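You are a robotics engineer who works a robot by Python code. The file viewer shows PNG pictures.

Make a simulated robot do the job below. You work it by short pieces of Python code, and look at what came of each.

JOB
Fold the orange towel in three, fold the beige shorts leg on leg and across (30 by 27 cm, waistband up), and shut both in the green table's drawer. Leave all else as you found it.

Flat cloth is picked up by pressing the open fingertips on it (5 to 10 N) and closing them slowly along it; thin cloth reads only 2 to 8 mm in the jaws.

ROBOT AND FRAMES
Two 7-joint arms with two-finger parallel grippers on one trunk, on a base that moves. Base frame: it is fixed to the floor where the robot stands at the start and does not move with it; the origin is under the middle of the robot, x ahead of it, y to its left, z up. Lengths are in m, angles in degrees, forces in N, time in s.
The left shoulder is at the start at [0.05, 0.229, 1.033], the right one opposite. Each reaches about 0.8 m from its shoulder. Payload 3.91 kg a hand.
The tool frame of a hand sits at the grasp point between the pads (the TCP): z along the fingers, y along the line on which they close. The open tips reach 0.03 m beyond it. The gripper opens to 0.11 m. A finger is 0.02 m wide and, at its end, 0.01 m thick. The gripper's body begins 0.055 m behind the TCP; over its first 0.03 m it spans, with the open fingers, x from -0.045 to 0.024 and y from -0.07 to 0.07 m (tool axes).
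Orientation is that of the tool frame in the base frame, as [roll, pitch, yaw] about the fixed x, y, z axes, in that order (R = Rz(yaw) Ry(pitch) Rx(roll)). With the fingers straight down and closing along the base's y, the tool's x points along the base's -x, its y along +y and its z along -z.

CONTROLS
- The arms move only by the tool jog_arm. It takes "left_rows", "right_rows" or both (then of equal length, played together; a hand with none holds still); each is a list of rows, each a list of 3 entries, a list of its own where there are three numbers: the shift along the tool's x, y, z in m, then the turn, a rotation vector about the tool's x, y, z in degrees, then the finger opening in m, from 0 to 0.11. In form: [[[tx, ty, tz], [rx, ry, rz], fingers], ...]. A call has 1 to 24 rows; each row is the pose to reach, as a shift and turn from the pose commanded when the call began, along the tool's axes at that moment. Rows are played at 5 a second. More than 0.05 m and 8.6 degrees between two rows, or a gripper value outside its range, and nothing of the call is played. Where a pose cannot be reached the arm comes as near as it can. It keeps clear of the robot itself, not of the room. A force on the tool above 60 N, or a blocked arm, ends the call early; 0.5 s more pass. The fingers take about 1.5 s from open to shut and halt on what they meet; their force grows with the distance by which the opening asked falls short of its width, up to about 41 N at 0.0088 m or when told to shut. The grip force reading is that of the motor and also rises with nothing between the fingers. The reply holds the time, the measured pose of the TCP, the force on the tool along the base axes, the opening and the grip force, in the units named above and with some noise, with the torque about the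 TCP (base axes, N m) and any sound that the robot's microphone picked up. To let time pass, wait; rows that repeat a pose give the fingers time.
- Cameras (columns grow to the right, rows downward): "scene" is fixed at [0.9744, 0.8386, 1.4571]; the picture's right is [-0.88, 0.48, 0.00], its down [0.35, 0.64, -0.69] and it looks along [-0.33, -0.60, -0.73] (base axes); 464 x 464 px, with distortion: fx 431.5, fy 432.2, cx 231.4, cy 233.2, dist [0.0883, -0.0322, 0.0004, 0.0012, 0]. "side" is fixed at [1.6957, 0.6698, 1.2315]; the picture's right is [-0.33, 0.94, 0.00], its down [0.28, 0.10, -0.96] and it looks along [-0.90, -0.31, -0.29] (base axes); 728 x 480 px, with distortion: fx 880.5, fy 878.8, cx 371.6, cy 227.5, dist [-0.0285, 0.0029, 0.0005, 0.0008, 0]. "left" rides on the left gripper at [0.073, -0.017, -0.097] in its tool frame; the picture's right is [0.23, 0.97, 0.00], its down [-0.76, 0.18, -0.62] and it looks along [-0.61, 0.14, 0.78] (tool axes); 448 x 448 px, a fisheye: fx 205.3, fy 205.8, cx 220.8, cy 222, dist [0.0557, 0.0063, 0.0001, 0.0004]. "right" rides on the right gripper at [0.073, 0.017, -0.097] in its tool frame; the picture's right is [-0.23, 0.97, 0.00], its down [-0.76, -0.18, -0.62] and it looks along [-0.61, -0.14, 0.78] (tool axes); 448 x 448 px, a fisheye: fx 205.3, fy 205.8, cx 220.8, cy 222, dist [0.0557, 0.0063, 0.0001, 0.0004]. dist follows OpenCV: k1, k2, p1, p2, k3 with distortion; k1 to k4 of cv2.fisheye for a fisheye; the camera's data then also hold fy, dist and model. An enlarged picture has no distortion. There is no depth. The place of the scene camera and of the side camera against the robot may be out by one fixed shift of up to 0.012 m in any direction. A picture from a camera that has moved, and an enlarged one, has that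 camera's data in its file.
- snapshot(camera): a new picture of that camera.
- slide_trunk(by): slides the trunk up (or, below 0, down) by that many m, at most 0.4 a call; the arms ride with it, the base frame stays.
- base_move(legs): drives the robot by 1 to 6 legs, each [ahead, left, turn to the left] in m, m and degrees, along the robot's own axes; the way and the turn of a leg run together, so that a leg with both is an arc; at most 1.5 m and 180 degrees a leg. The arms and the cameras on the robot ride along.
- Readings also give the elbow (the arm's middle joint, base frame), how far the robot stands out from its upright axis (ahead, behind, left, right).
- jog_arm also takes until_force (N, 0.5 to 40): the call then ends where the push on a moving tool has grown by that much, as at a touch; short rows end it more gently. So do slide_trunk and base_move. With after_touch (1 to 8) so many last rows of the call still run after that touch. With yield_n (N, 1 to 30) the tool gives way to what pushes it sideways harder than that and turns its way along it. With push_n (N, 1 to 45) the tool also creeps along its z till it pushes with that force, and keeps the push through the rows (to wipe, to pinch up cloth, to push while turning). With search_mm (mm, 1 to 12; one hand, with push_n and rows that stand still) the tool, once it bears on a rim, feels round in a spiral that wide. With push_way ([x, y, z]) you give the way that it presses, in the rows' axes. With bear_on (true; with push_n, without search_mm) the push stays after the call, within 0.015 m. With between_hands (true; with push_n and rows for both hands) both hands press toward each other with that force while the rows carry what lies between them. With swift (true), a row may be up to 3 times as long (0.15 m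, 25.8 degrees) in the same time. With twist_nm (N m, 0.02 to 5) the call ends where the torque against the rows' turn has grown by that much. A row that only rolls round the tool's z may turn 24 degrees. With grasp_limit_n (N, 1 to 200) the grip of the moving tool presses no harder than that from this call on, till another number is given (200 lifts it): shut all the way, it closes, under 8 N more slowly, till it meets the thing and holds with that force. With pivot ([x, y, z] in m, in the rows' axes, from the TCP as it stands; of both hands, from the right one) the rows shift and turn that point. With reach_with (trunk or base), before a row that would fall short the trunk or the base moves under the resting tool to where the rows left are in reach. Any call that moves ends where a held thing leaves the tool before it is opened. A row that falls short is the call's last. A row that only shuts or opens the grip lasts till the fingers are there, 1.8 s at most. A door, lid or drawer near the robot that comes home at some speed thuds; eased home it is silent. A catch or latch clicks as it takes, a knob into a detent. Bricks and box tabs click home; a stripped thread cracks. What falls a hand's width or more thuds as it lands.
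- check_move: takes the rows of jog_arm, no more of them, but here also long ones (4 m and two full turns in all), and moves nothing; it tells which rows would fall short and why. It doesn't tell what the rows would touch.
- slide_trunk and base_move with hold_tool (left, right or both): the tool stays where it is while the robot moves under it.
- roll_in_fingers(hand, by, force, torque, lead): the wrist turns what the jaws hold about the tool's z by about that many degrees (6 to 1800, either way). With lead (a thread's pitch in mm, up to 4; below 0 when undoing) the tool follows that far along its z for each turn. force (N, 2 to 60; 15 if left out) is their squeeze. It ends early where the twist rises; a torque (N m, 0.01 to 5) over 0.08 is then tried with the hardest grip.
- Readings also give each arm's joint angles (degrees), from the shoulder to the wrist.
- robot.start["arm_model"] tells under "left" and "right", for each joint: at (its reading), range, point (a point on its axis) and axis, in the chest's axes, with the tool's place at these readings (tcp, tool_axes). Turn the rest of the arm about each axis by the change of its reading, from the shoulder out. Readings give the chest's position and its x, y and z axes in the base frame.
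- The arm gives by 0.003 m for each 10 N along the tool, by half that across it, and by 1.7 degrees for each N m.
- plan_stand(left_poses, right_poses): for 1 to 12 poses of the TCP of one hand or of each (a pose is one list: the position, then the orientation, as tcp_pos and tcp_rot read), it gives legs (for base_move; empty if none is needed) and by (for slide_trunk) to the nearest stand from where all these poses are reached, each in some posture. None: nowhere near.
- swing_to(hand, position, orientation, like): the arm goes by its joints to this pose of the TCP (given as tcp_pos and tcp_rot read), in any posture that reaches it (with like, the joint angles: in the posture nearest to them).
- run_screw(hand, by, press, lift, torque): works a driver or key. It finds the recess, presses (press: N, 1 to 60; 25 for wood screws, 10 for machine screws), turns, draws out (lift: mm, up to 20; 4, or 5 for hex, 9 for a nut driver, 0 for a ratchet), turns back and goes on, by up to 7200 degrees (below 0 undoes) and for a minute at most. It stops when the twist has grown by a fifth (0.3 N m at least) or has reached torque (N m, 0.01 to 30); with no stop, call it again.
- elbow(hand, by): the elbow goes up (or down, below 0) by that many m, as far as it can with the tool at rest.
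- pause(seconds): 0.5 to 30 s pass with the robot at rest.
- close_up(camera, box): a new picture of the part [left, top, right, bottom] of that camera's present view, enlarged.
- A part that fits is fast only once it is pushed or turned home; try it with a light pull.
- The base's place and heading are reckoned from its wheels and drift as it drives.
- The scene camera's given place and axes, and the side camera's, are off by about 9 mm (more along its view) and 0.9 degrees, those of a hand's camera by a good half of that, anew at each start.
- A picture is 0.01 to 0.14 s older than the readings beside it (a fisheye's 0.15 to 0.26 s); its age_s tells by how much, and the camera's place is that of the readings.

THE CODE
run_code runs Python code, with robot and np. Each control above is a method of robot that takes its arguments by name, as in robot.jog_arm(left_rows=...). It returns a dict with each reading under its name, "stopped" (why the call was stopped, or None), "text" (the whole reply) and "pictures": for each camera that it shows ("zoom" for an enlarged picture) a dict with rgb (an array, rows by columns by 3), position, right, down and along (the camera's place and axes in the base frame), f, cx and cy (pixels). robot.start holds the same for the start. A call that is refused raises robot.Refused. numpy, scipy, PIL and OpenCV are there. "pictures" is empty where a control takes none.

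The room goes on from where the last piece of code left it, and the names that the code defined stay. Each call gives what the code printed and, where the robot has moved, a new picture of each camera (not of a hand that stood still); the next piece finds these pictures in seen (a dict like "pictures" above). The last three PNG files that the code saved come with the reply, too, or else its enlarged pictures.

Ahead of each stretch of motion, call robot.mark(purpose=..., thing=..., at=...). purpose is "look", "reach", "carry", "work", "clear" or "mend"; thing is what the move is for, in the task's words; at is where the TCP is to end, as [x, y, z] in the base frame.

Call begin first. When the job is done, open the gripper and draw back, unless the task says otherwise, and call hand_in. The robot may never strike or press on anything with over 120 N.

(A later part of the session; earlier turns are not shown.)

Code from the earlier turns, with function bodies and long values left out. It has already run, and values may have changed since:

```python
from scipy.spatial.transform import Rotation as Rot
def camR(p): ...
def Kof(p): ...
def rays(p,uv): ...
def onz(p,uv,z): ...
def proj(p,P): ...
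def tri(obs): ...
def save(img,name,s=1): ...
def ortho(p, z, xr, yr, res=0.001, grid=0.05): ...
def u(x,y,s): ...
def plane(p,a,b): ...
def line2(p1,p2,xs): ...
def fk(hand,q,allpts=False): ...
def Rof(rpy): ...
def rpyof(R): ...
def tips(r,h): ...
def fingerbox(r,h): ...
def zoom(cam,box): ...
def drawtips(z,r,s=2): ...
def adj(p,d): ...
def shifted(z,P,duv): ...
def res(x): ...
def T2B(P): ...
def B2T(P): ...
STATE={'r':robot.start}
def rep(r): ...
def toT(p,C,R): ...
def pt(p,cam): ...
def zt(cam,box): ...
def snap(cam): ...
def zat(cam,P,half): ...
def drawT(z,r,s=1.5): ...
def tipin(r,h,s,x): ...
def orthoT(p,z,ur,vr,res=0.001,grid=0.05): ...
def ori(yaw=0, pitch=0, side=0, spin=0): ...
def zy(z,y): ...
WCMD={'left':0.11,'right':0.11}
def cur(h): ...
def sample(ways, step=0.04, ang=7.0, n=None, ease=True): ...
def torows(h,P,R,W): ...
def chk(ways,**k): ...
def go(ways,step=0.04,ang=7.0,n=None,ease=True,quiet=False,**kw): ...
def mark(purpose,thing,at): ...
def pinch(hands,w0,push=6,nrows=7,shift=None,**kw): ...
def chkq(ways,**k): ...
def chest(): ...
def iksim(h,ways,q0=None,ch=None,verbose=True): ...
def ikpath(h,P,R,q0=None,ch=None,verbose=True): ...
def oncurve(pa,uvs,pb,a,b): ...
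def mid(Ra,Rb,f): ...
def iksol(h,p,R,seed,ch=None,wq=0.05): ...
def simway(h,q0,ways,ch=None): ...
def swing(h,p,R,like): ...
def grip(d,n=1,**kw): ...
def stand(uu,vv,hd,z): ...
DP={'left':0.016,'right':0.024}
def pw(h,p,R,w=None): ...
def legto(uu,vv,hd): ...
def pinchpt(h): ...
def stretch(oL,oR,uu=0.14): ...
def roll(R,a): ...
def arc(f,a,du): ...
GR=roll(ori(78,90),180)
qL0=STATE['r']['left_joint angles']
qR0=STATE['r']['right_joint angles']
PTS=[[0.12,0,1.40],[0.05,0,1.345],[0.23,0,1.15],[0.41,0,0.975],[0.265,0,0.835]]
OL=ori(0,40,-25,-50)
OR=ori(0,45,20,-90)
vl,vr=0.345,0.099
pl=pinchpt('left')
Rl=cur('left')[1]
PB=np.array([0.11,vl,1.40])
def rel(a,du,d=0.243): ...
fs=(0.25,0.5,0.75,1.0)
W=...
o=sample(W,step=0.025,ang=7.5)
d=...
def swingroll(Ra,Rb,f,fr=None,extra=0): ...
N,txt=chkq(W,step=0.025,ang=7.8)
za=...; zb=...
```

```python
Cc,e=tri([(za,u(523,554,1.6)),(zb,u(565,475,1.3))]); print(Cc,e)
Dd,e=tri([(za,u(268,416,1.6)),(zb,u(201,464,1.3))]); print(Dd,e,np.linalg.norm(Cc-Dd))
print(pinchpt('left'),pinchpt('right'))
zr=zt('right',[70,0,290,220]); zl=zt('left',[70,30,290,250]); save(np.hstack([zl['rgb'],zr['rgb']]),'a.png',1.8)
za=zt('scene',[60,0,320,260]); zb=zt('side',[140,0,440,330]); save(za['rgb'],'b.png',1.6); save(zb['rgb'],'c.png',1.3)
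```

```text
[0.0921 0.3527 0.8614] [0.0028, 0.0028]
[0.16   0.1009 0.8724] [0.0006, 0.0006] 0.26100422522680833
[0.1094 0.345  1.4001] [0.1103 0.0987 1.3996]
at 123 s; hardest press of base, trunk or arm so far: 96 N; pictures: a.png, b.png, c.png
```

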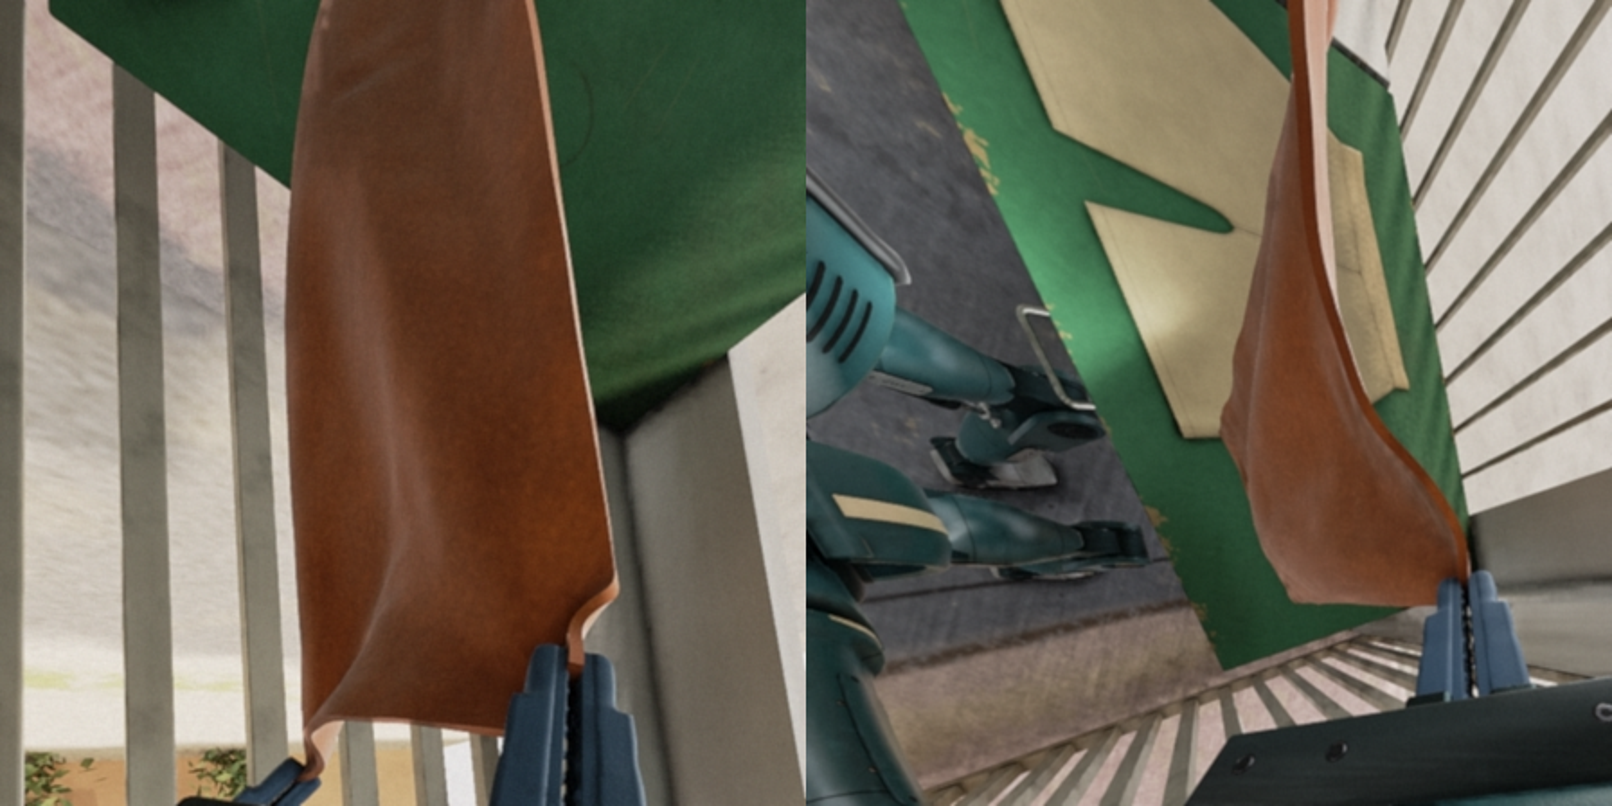

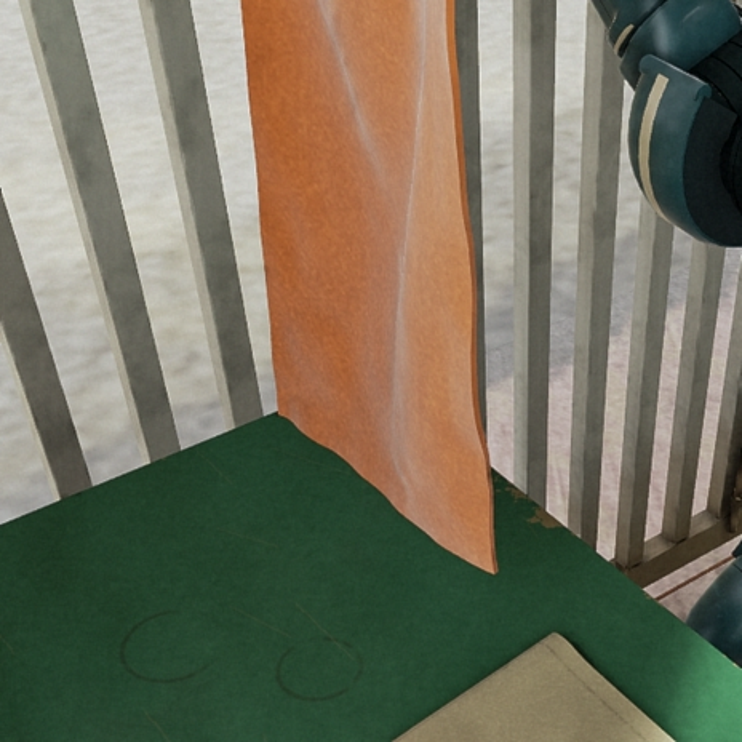

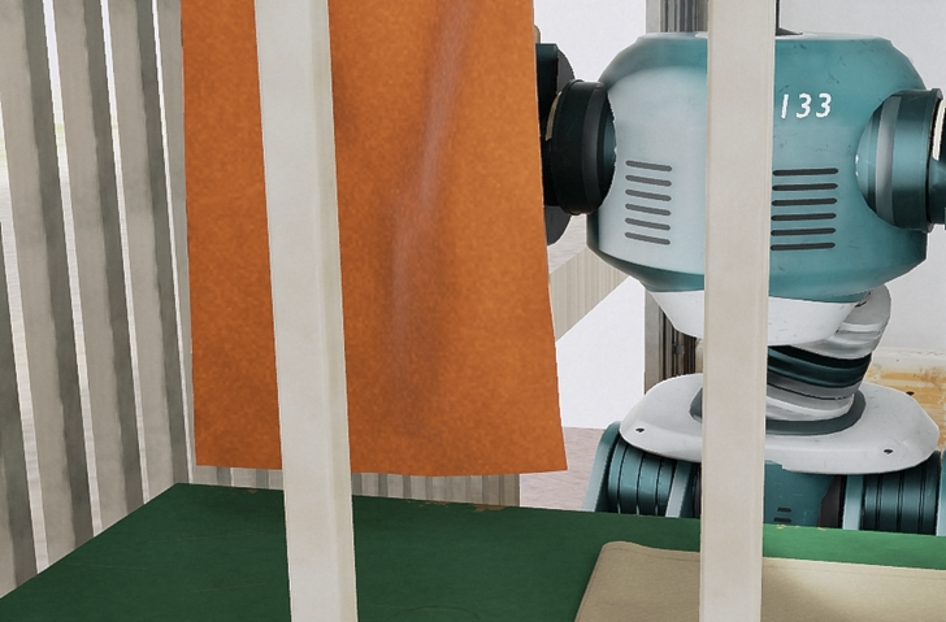

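```python
vl,vr=0.343,0.096
def both(pts,oLs=None,oRs=None,w=0):
    return {'left':[pw('left',[p[0],vl,p[1]],OL if oLs is None else oLs[i],w) for i,p in enumerate(pts)],'right':[pw('right',[p[0],vr,p[1]],OR if oRs is None else oRs[i],w) for i,p in enumerate(pts)]}
p1=[(0.03,1.358)]; p2=[(0.07,1.328),(0.14,1.27),(0.28,1.13),(0.40,1.0)]; p3=[(0.37,0.93),(0.26,0.835)]
N,txt=chkq(both(p1+p2+p3)); print(N,txt)
if txt.startswith('every row'):
    mark('work','orange towel',both(p2)['right'][-1][0])
    r=go(both(p1),n=8,quiet=True)
    if not r['stopped']: r=go(both(p2),step=0.028)
    za=zt('scene',[20,60,300,340]); zb=zt('side',[60,130,440,420]); save(za['rgb'],'a.png',1.8); save(zb['rgb'],'b.png',1.3)
    save(orthoT(snap('scene'),0.803,(-0.05,0.6),(-0.05,0.6),0.0008),'c.png')
```

```text
23 left hand would fall short: row 4, 5, 6, 7, 8, 9, 10, 11, 12, 13, 14, 15, 16, 17, 18, 19, 20, 21, 22, 23 (row 4: the arm would meet the robot's body; short by 0.02 m and 0.0 degrees; another posture of the arm reaches the last pose; with reach_with the robot looks for a place from which the rows are in reach)
at 123 s; hardest press of base, trunk or arm so far: 96 N; pictures: scene, side
```

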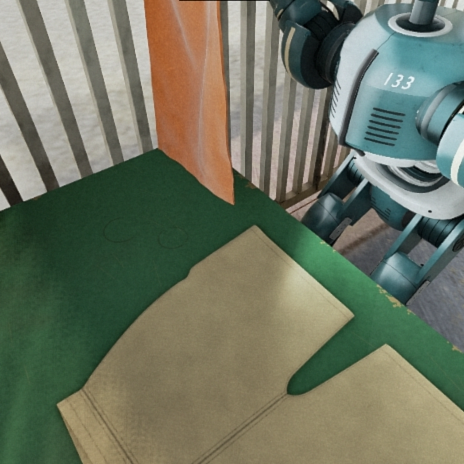

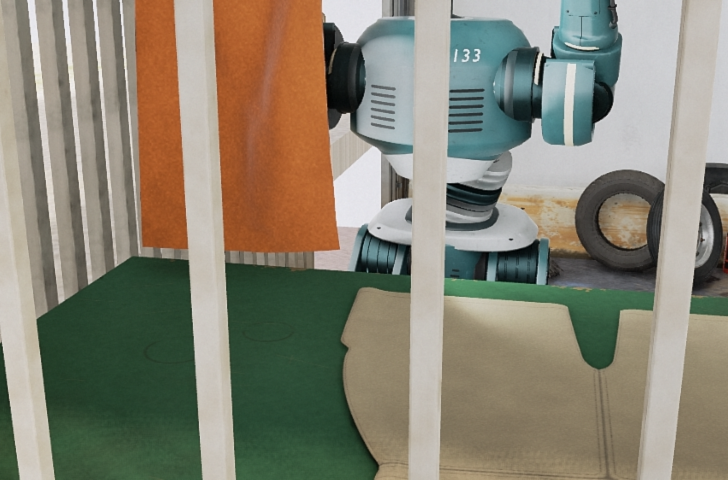

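```python
OL2=ori(0,28,-33,-56); OR2=ori(0,36,25,-90)
for u0,ol in ((0.045,OL2),(0.06,OL),(0.035,OL2),(0.07,OL)):
    p1=[(u0,1.358)]; p2=[(u0+0.04,1.328),(u0+0.11,1.27),(u0+0.25,1.13),(u0+0.36,1.0)]; p3=[(u0+0.33,0.93),(u0+0.23,0.835)]
    print(u0,chkq(both(p1+p2+p3,[ol,ol,mid(ol,OL,0.6),OL,OL,OL,OL],[OR2,OR2,mid(OR2,OR,0.6),OR,OR,OR,OR])))
```

```text
0.045 (22, 'every row is in reach')
0.06 (22, 'every row is in reach')
0.035 (22, 'every row is in reach')
0.07 (22, 'left hand would fall short: row 15 (row 15: joint 7 at its end (1 is at the shoulder); short by 0.01 m and 0.0 degrees; another posture of the arm reaches the last pose; with reach_with the robot looks for a place from which the rows are in reach)')
at 123 s; hardest press of base, trunk or arm so far: 96 N; pictures: scene, side
```

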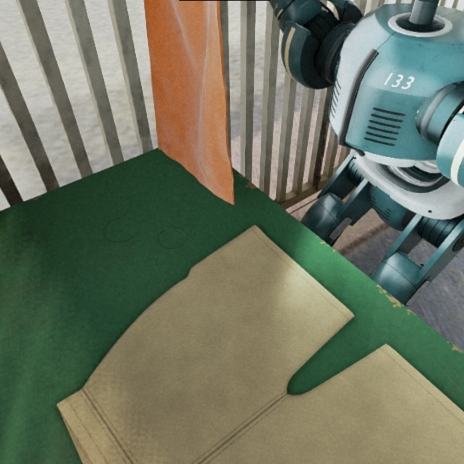

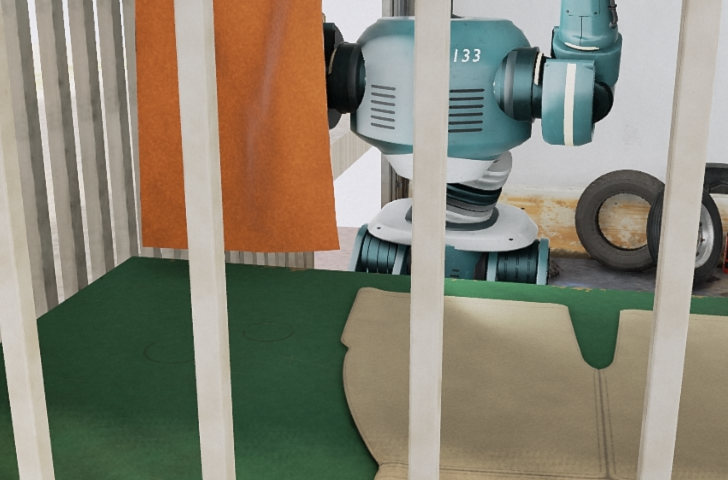

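```python
u0=0.035; ol=OL2
p1=[(u0,1.358)]; p2=[(u0+0.04,1.328),(u0+0.11,1.27),(u0+0.25,1.13),(u0+0.37,1.0)]
mark('work','orange towel',both(p2)['right'][-1][0])
r=go(both(p1,[ol],[OR2]),n=8,quiet=True)
if not r['stopped']: r=go(both(p2,[ol,mid(ol,OL,0.6),OL,OL],[OR2,mid(OR2,OR,0.6),OR,OR]),step=0.028)
za=zt('scene',[20,60,300,340]); zb=zt('side',[60,130,440,420]); save(za['rgb'],'a.png',1.8); save(zb['rgb'],'b.png',1.3)
save(orthoT(snap('scene'),0.803,(-0.05,0.6),(-0.05,0.6),0.0008),'c.png')
```

```text
t 130.1 stopped: None
left T [0.3954 0.35   1.0117] z [ 0.58 -0.42 -0.69] y [0.76 0.59 0.28] w 0.0026 gf 40.7 F [-2.6, 0.1, -1.0] 
    q [108.4, 10.8, -104.0, 71.3, -95.7, 46.5, -165.3] elbT [0.1295 0.6881 1.1552]
right T [0.3898 0.0886 1.0153] z [ 0.66  0.35 -0.67] y [0.71 0.   0.7 ] w 0.0024 gf 40.7 F [-0.1, -0.3, -0.3] 
    q [107.8, 52.4, -104.1, 72.6, -66.0, 46.7, -89.4] elbT [-0.0305 -0.0324  1.1213]
base T [-0.2394  0.4508] -4.699999999999999 chest [0.2827, 0.3066, 1.0625]
left joints allow a turn about the tool's z of: [0.0, -340.0]|right joints allow a turn about the tool's z of: [280.0, -80.0]|hardest press of base, trunk or arm so far: 96 N|stops so far: 2
at 130 s; hardest press of base, trunk or arm so far: 96 N; pictures: scene, right, left, side, a.png, b.png, c.png
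```

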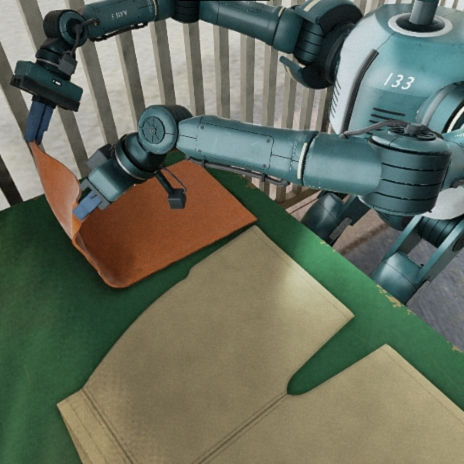

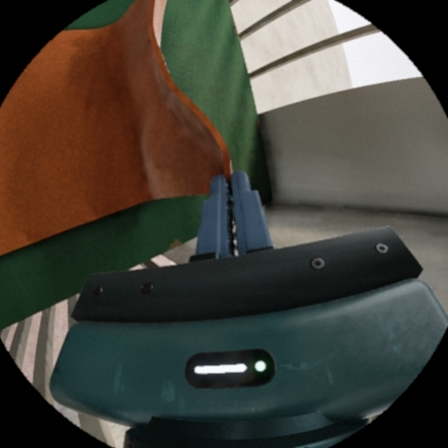

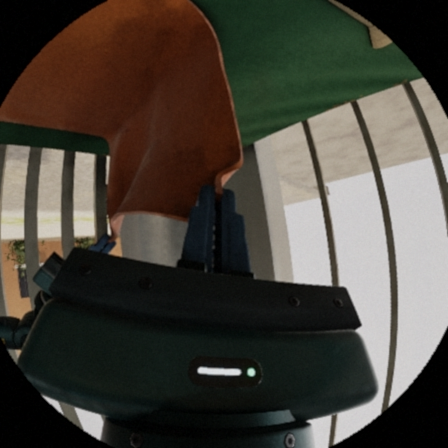

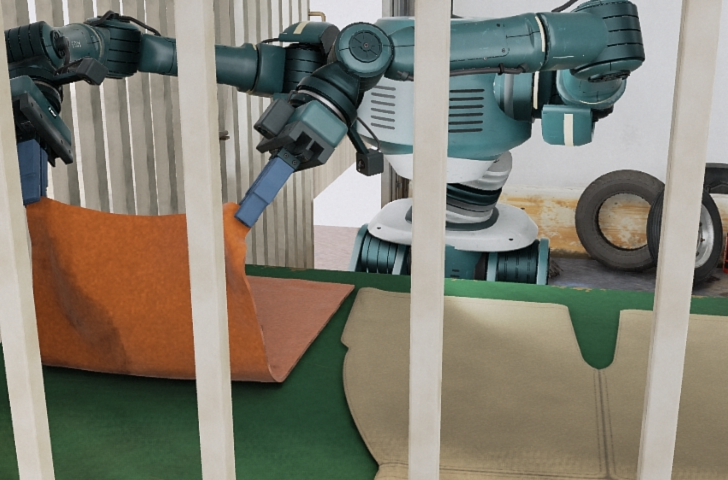

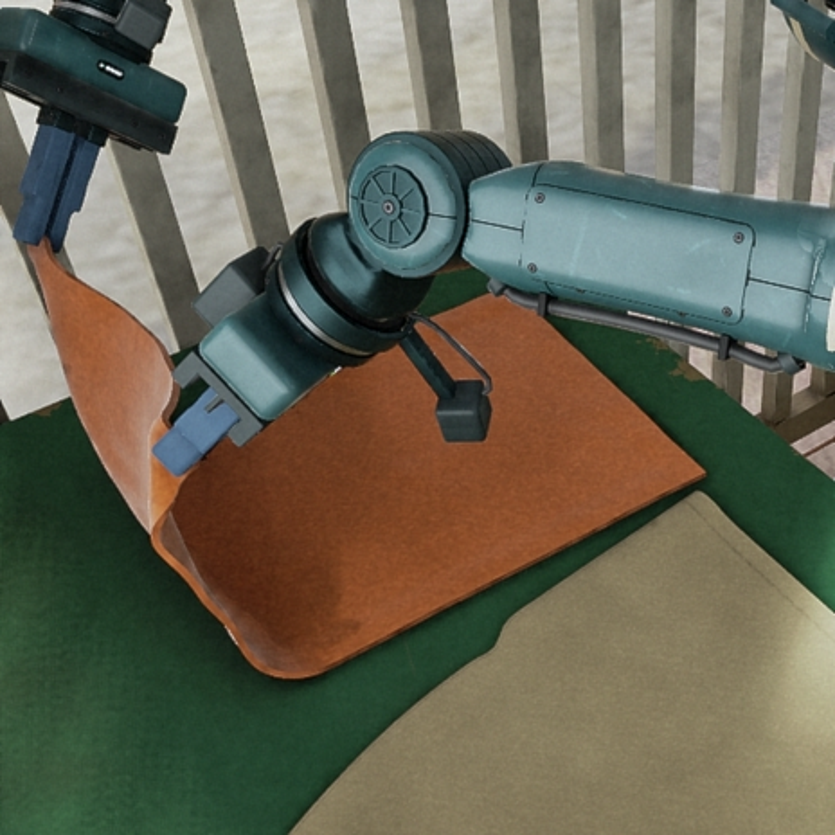

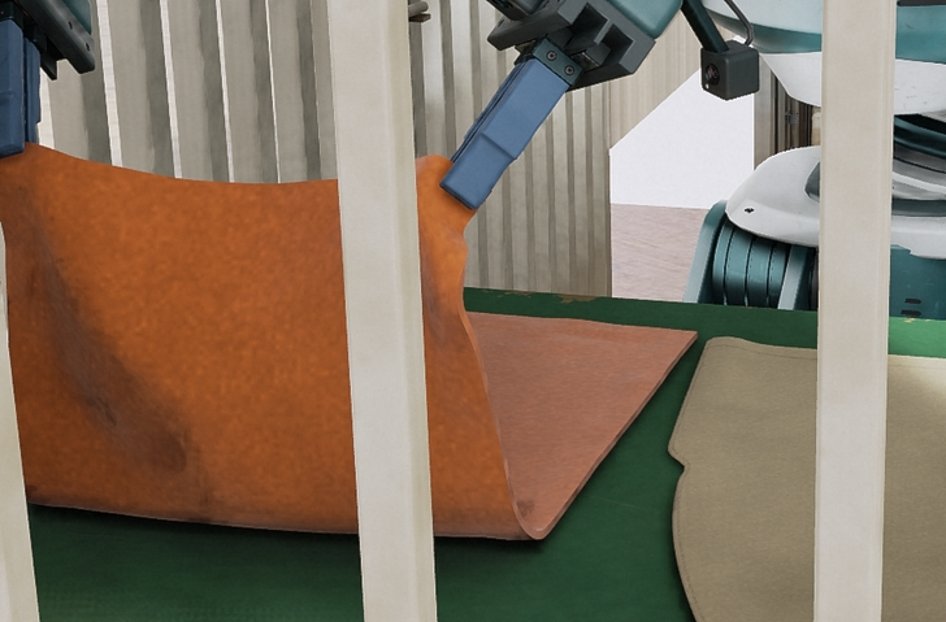

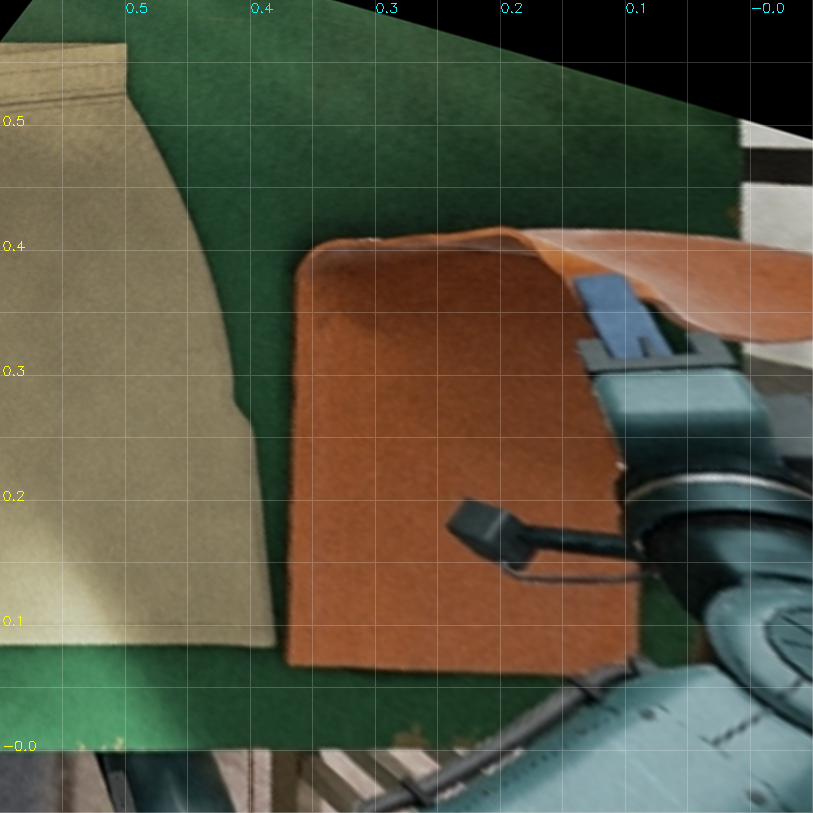

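```python
OL3=ori(0,48,-18,-60); OR3=ori(0,52,15,-90)
pts=[(0.392,0.958),(0.338,0.922),(0.293,0.872),(0.276,0.834)]
fs=(0.25,0.5,0.8,1)
W={'left':[pw('left',[p[0],0.343+0.006*f,p[1]],mid(OL,OL3,f),0) for p,f in zip(pts,fs)],
   'right':[pw('right',[p[0]-0.014*f,0.097,p[1]],mid(OR,OR3,f),0) for p,f in zip(pts,fs)]}
def lowest(p,R,h,w=0.02):
    cy=-0.017 if h=='left' else 0.017
    body=np.array([[x,y,z] for x in(-0.045,0.024) for y in(-0.07,0.07) for z in(-0.055,-0.085)])
    tip=np.array([[x,y,0.03] for x in(-0.01,0.01) for y in(-w/2-0.01,w/2+0.01)])
    return dict(body=round((p+body@R.T)[:,2].min(),3),tip=round((p+tip@R.T)[:,2].min(),3),cam=round((p+R@[0.078,cy,-0.105])[2]-0.028,3))
for h in W: print(h,lowest(W[h][-1][0],W[h][-1][1],h,0.016))
N,txt=chkq(W,step=0.025); print(N,txt)
if txt.startswith('every row'):
    mark('work','orange towel',W['right'][-1][0])
    r=go(W,step=0.025)
    za=zt('scene',[20,80,300,360]); zb=zt('side',[60,200,440,420]); save(za['rgb'],'a.png',1.8); save(zb['rgb'],'b.png',1.3)
    save(orthoT(snap('scene'),0.808,(-0.05,0.6),(-0.05,0.6),0.0008),'c.png')
```

```text
left {'body': np.float64(0.828), 'tip': np.float64(0.81), 'cam': np.float64(0.831)}
right {'body': np.float64(0.819), 'tip': np.float64(0.815), 'cam': np.float64(0.909)}
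11 every row is in reach
t 133.2 stopped: None
left T [0.2649 0.3536 0.8442] z [ 0.71 -0.3  -0.64] y [0.69 0.48 0.54] w 0.0026 gf 40.5 F [-2.6, -0.3, -0.7] 
    q [101.4, 7.7, -120.1, 103.6, -143.7, 59.2, -119.6] elbT [0.1395 0.6726 1.1141]
right T [0.2436 0.0914 0.8482] z [ 0.76  0.26 -0.6 ] y [0.62 0.   0.79] w 0.0024 gf 40.8 F [0.1, -0.5, 0.0] 
    q [95.7, 78.5, -116.0, 113.9, -127.8, 20.8, -42.3] elbT [-0.1526 -0.0883  1.0619]
base T [-0.2394  0.4508] -4.699999999999999 chest [0.2827, 0.3067, 1.063]
left joints allow a turn about the tool's z of: [90.0, -330.0]|right joints allow a turn about the tool's z of: [220.0, -150.0]|hardest press of base, trunk or arm so far: 96 N|stops so far: 2
at 133 s; hardest press of base, trunk or arm so far: 96 N; pictures: scene, right, left, side, a.png, b.png, c.png
```

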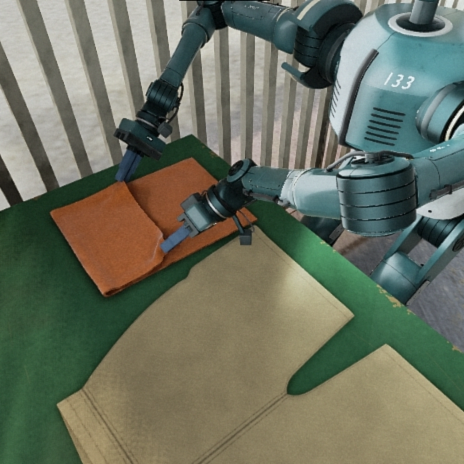

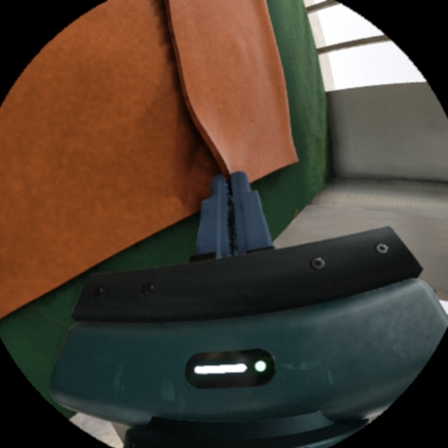

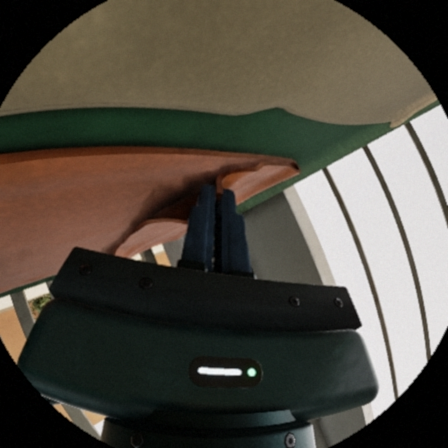

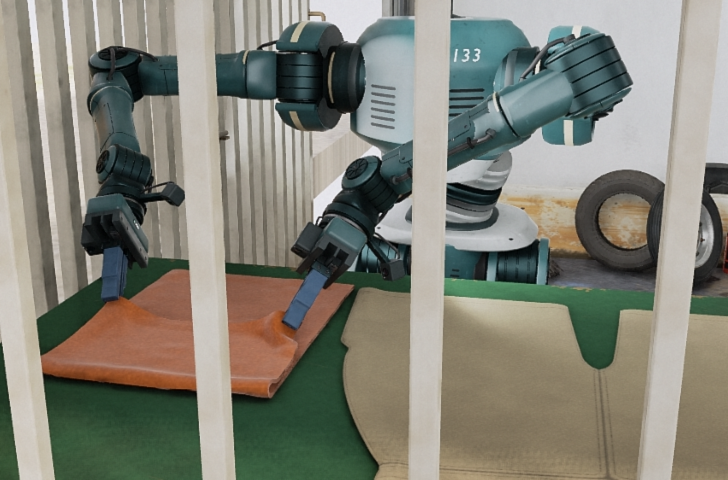

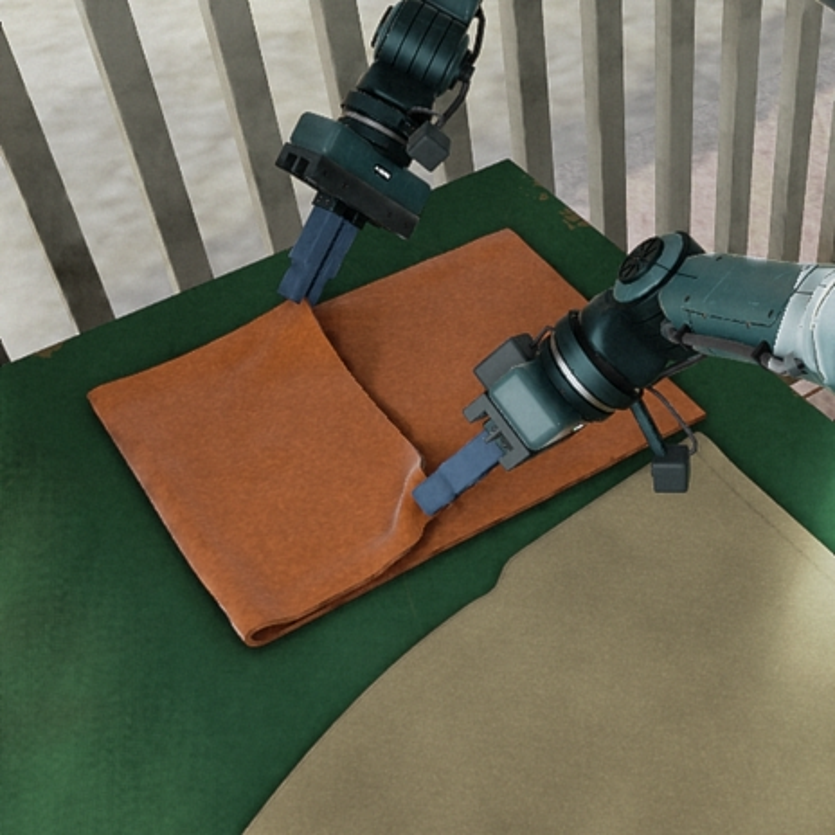

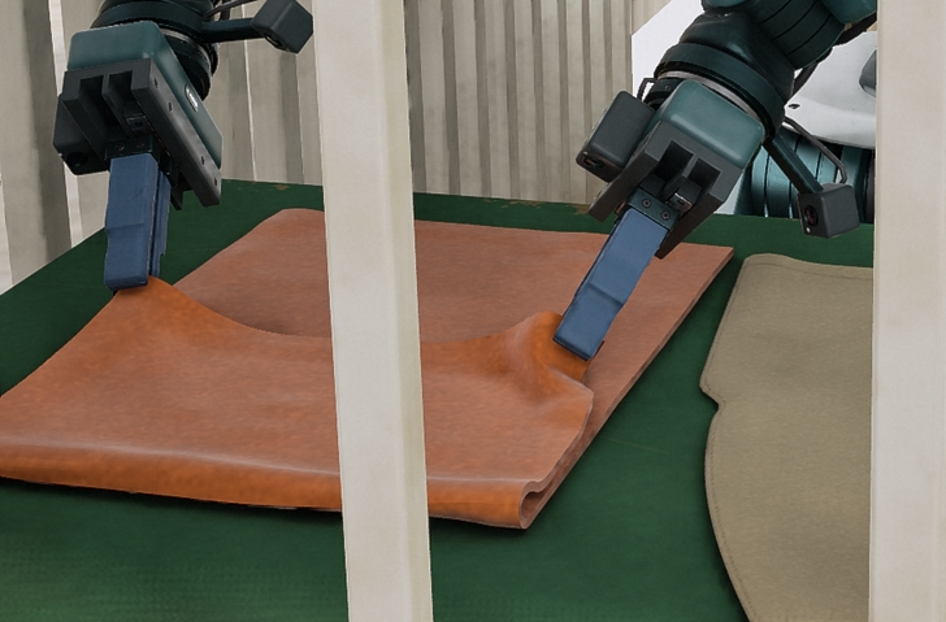

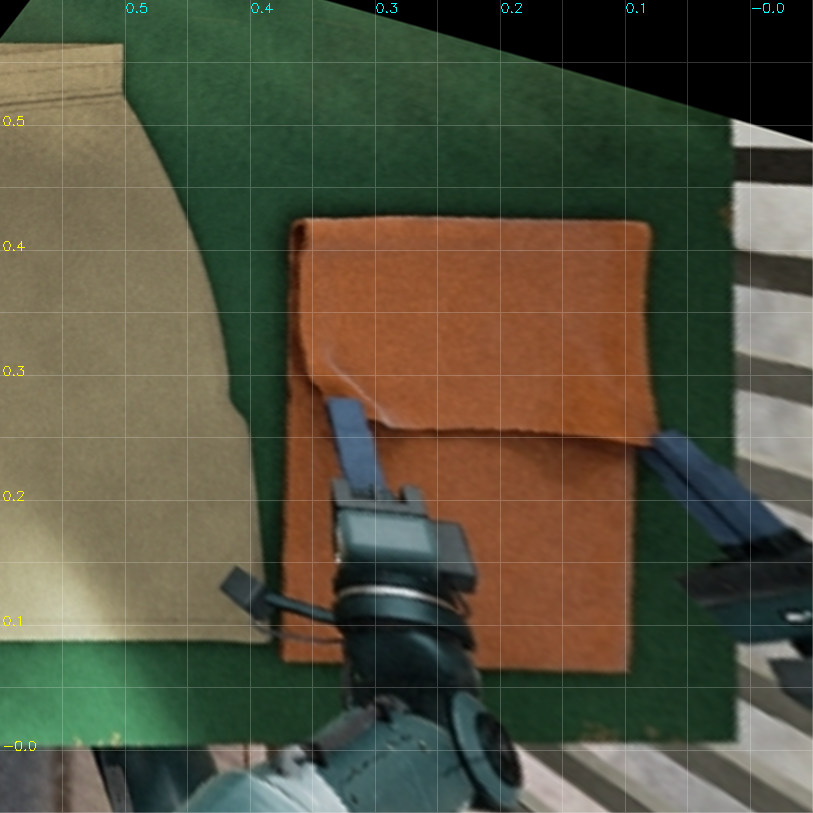

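```python
GL2=ori(-2,0,0,90); GR2=ori(-2,0,0,-90)
# near edge: left corner (0.068,0.370), right corner (0.058,0.092)
tL=np.array([0.0675+0.0195,0.352,0.85]); tR=np.array([0.059+0.0195,0.110,0.85])
pl,Rl=cur('left'); pr,Rr0=cur('right')
W={'left':[(pl,Rl,0.016),(pl-Rl[:,2]*0.03,Rl,0.02),([0.17,0.36,0.895],swingroll(Rl,GL2,0.6,0.4)[0],0.035),(tL,GL2,0.045)],
   'right':[(pr,Rr0,0.016),(pr-Rr0[:,2]*0.03,Rr0,0.02),([0.16,0.10,0.895],mid(Rr0,GR2,0.55),0.035),(tR,GR2,0.045)]}
print(swingroll(Rl,GL2,1)[1])
N,txt=chkq(W,ang=7.8); print(N,txt)
for h in W: iksim(h,W[h])
```

```text
-155.95406718655497
24 every row is in reach
left q [ 90.   4. -94. 103. -91.  86.  13.] worst 0.0 elbow [0.143 0.647 1.062] min v 0.645
right q [ 107.   77. -114.  128.  -91.   82.  -43.] worst 0.0 elbow [-0.145 -0.086  1.081] min v -0.092
at 133 s; hardest press of base, trunk or arm so far: 96 N; pictures: scene, side
```

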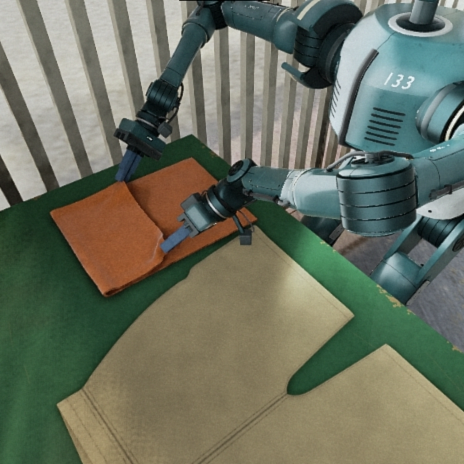

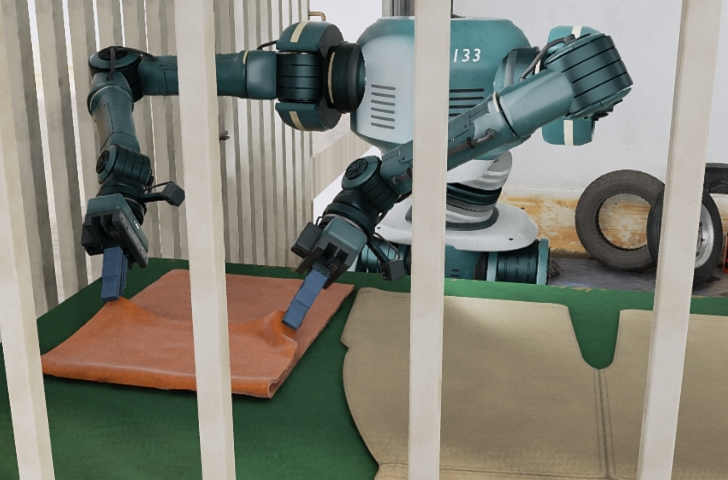

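```python
mark('clear','orange towel',pr-Rr0[:,2]*0.03)
r=grip({'left':0.016,'right':0.016}); 
W={h:v[1:] for h,v in W.items()}
if not r['stopped']:
    mark('reach','orange towel',tR)
    r=go(W,ang=7.8)
    za=zt('scene',[20,80,300,360]); zb=zt('side',[60,200,440,420]); save(drawT(za,r,1.8),'a.png'); save(drawT(zb,r,1.3),'b.png')
    zl=snap('left'); zr=snap('right')
    save(np.hstack([orthoT(zl,0.803,(0.0,0.3),(0.2,0.45),0.0005,0.01),orthoT(zr,0.803,(0.0,0.3),(0.0,0.25),0.0005,0.01)]),'c.png')
```

```text
t 133.7 stopped: None
left T [0.2648 0.3538 0.8439] z [ 0.71 -0.31 -0.63] y [0.69 0.48 0.54] w 0.0156 gf 0.1 F [-2.7, 0.0, -0.5] 
    q [101.2, 7.9, -120.1, 103.8, -144.6, 59.4, -119.1] elbT [0.1396 0.6726 1.113 ]
right T [0.2436 0.0914 0.8482] z [ 0.76  0.26 -0.6 ] y [0.62 0.   0.79] w 0.0163 gf 0.0 F [0.0, -0.6, -0.2] 
    q [95.7, 78.5, -116.0, 113.9, -127.7, 20.9, -42.4] elbT [-0.1526 -0.0883  1.0619]
base T [-0.2394  0.4508] -4.699999999999999 chest [0.2827, 0.3066, 1.063]
left joints allow a turn about the tool's z of: [90.0, -330.0]|right joints allow a turn about the tool's z of: [220.0, -150.0]|hardest press of base, trunk or arm so far: 96 N|stops so far: 2
t 139.0 stopped: None
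left T [0.0872 0.3518 0.851 ] z [-0.  0. -1.] y [-1.    0.03  0.  ] w 0.0437 gf 0.0 F [-0.6, -0.5, 0.1] 
    q [90.1, 3.4, -94.0, 102.8, -90.5, 86.2, 12.2] elbT [0.1423 0.646  1.0619]
right T [0.0787 0.1096 0.8487] z [ 0.01  0.   -1.  ] y [ 1.   -0.04  0.01] w 0.0444 gf 0.0 F [0.1, 0.1, 0.1] 
    q [110.7, 77.0, -117.8, 127.9, -91.2, 80.7, -42.9] elbT [-0.147  -0.0861  1.085 ]
base T [-0.2394  0.4508] -4.699999999999999 chest [0.2827, 0.3066, 1.0627]
left joints allow a turn about the tool's z of: [180.0, -160.0]|right joints allow a turn about the tool's z of: [210.0, -130.0]|hardest press of base, trunk or arm so far: 96 N|stops so far: 2
at 139 s; hardest press of base, trunk or arm so far: 96 N; pictures: scene, right, left, side, a.png, b.png, c.png
```

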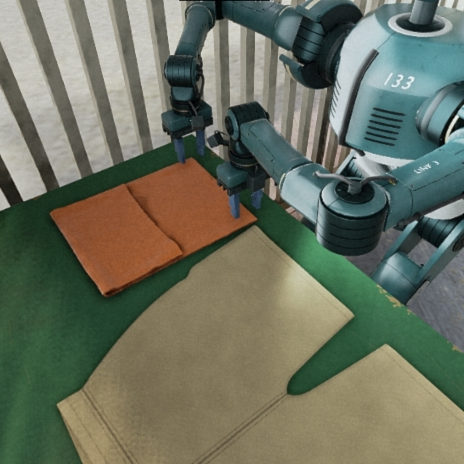

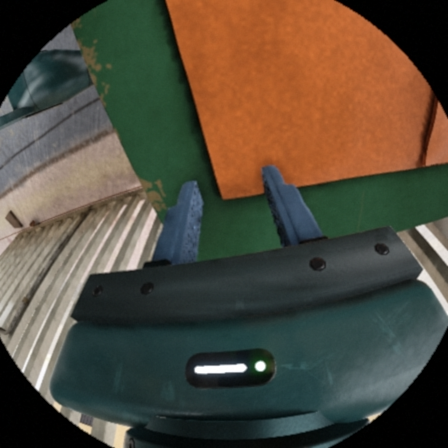

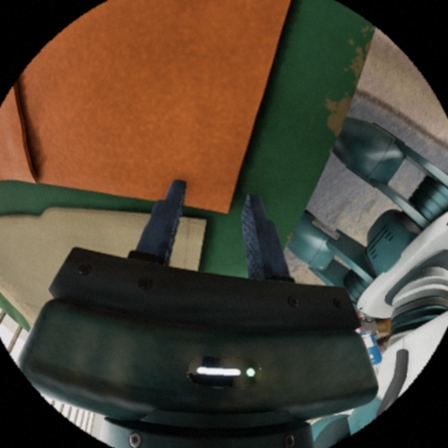

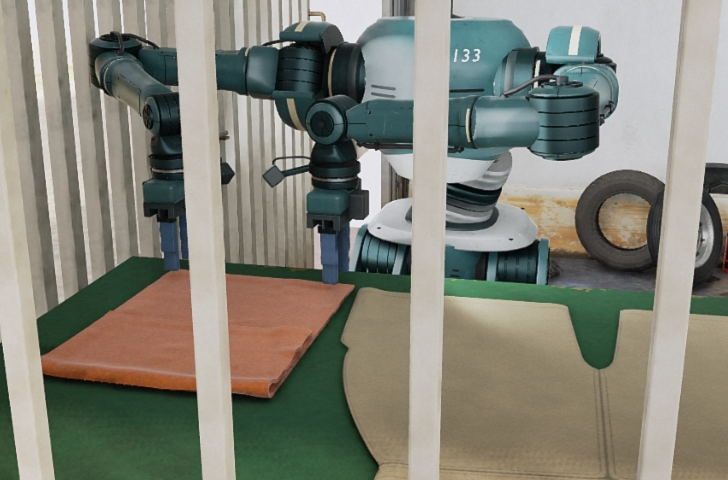

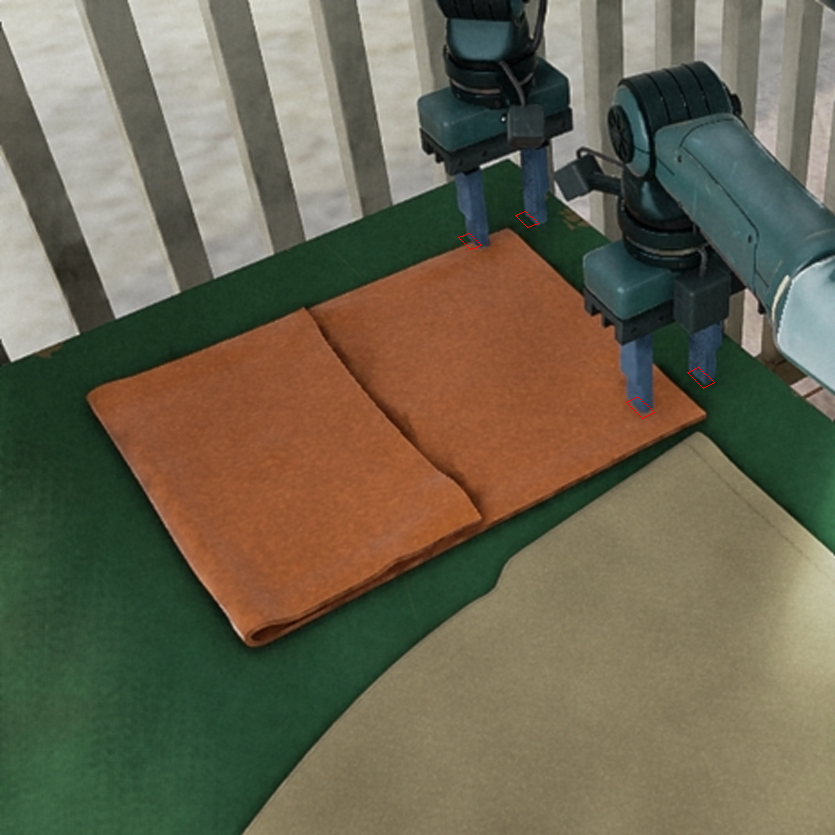

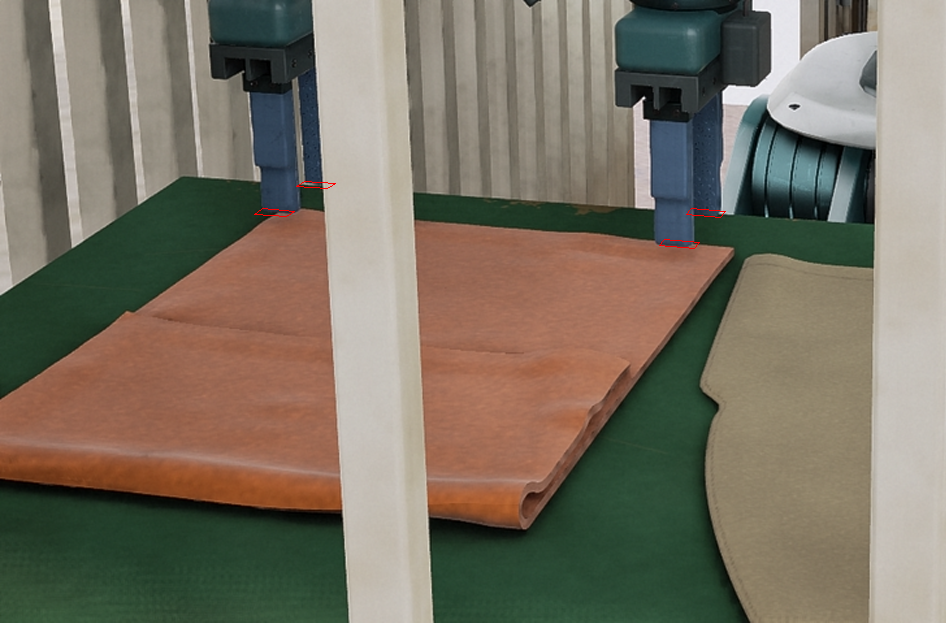

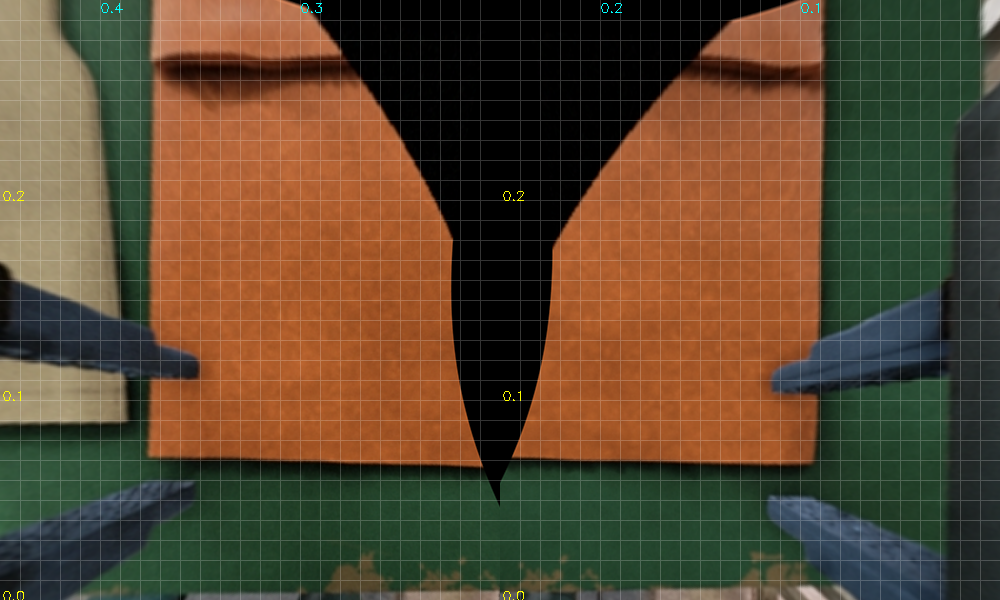

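```python
def pinch(hands,push=6,npre=5,nrows=10,shift=None,**kw):
    kwr={}
    for h in hands:
        w0=WCMD[h]; R=cur(h)[1]; rows=[[[0,0,0],[0,0,0],w0]]*npre
        for i in range(1,nrows+3):
            f=min(1,i/nrows); fs=np.clip((i-0.5)/nrows,0,1)
            s=np.zeros(3) if shift is None else np.array(shift[h])*fs
            rows=rows+[[(s@R).tolist(),[0,0,0],float(w0*(1-f))]]
        kwr[h+'_rows']=rows; WCMD[h]=0.0
    return rep(robot.jog_arm(push_n=push,**kwr,**kw))
r=go({'left':[([0.091,0.357,0.839],GL2,0.045)],'right':[([0.087,0.112,0.839],GR2,0.045)]},n=3,quiet=True)
if not r['stopped']:
    r=pinch(['left','right'],6,shift={'left':[0.019,0,0],'right':[0.019,0,0]})
    zl=zt('left',[130,90,310,270]); zr=zt('right',[140,90,320,270]); save(np.hstack([zl['rgb'],zr['rgb']]),'a.png',1.6)
    za=zt('scene',[150,120,290,260]); save(za['rgb'],'b.png',1.8)
```

```text
t 144.0 stopped: None
left T [0.1088 0.3571 0.8349] z [ 0.   -0.01 -1.  ] y [-1.    0.04 -0.  ] w 0.0077 gf 12.4 F [-2.4, -0.9, 6.3] 
    q [88.5, 5.2, -95.5, 100.5, -92.6, 84.1, 8.2] elbT [0.1433 0.6561 1.053 ]
right T [0.1051 0.1137 0.8361] z [ 0. -0. -1.] y [ 1.   -0.03  0.  ] w 0.006 gf 7.0 F [-1.2, 1.5, 5.3] 
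    q [107.4, 71.2, -117.3, 122.1, -91.1, 77.9, -43.4] elbT [-0.1169 -0.0787  1.0889]
base T [-0.2394  0.4508] -4.699999999999999 chest [0.2817, 0.3071, 1.0628]
left joints allow a turn about the tool's z of: [180.0, -160.0]|right joints allow a turn about the tool's z of: [210.0, -130.0]|hardest press of base, trunk or arm so far: 96 N|stops so far: 2
at 144 s; hardest press of base, trunk or arm so far: 96 N; pictures: scene, right, left, side, a.png, b.png
```

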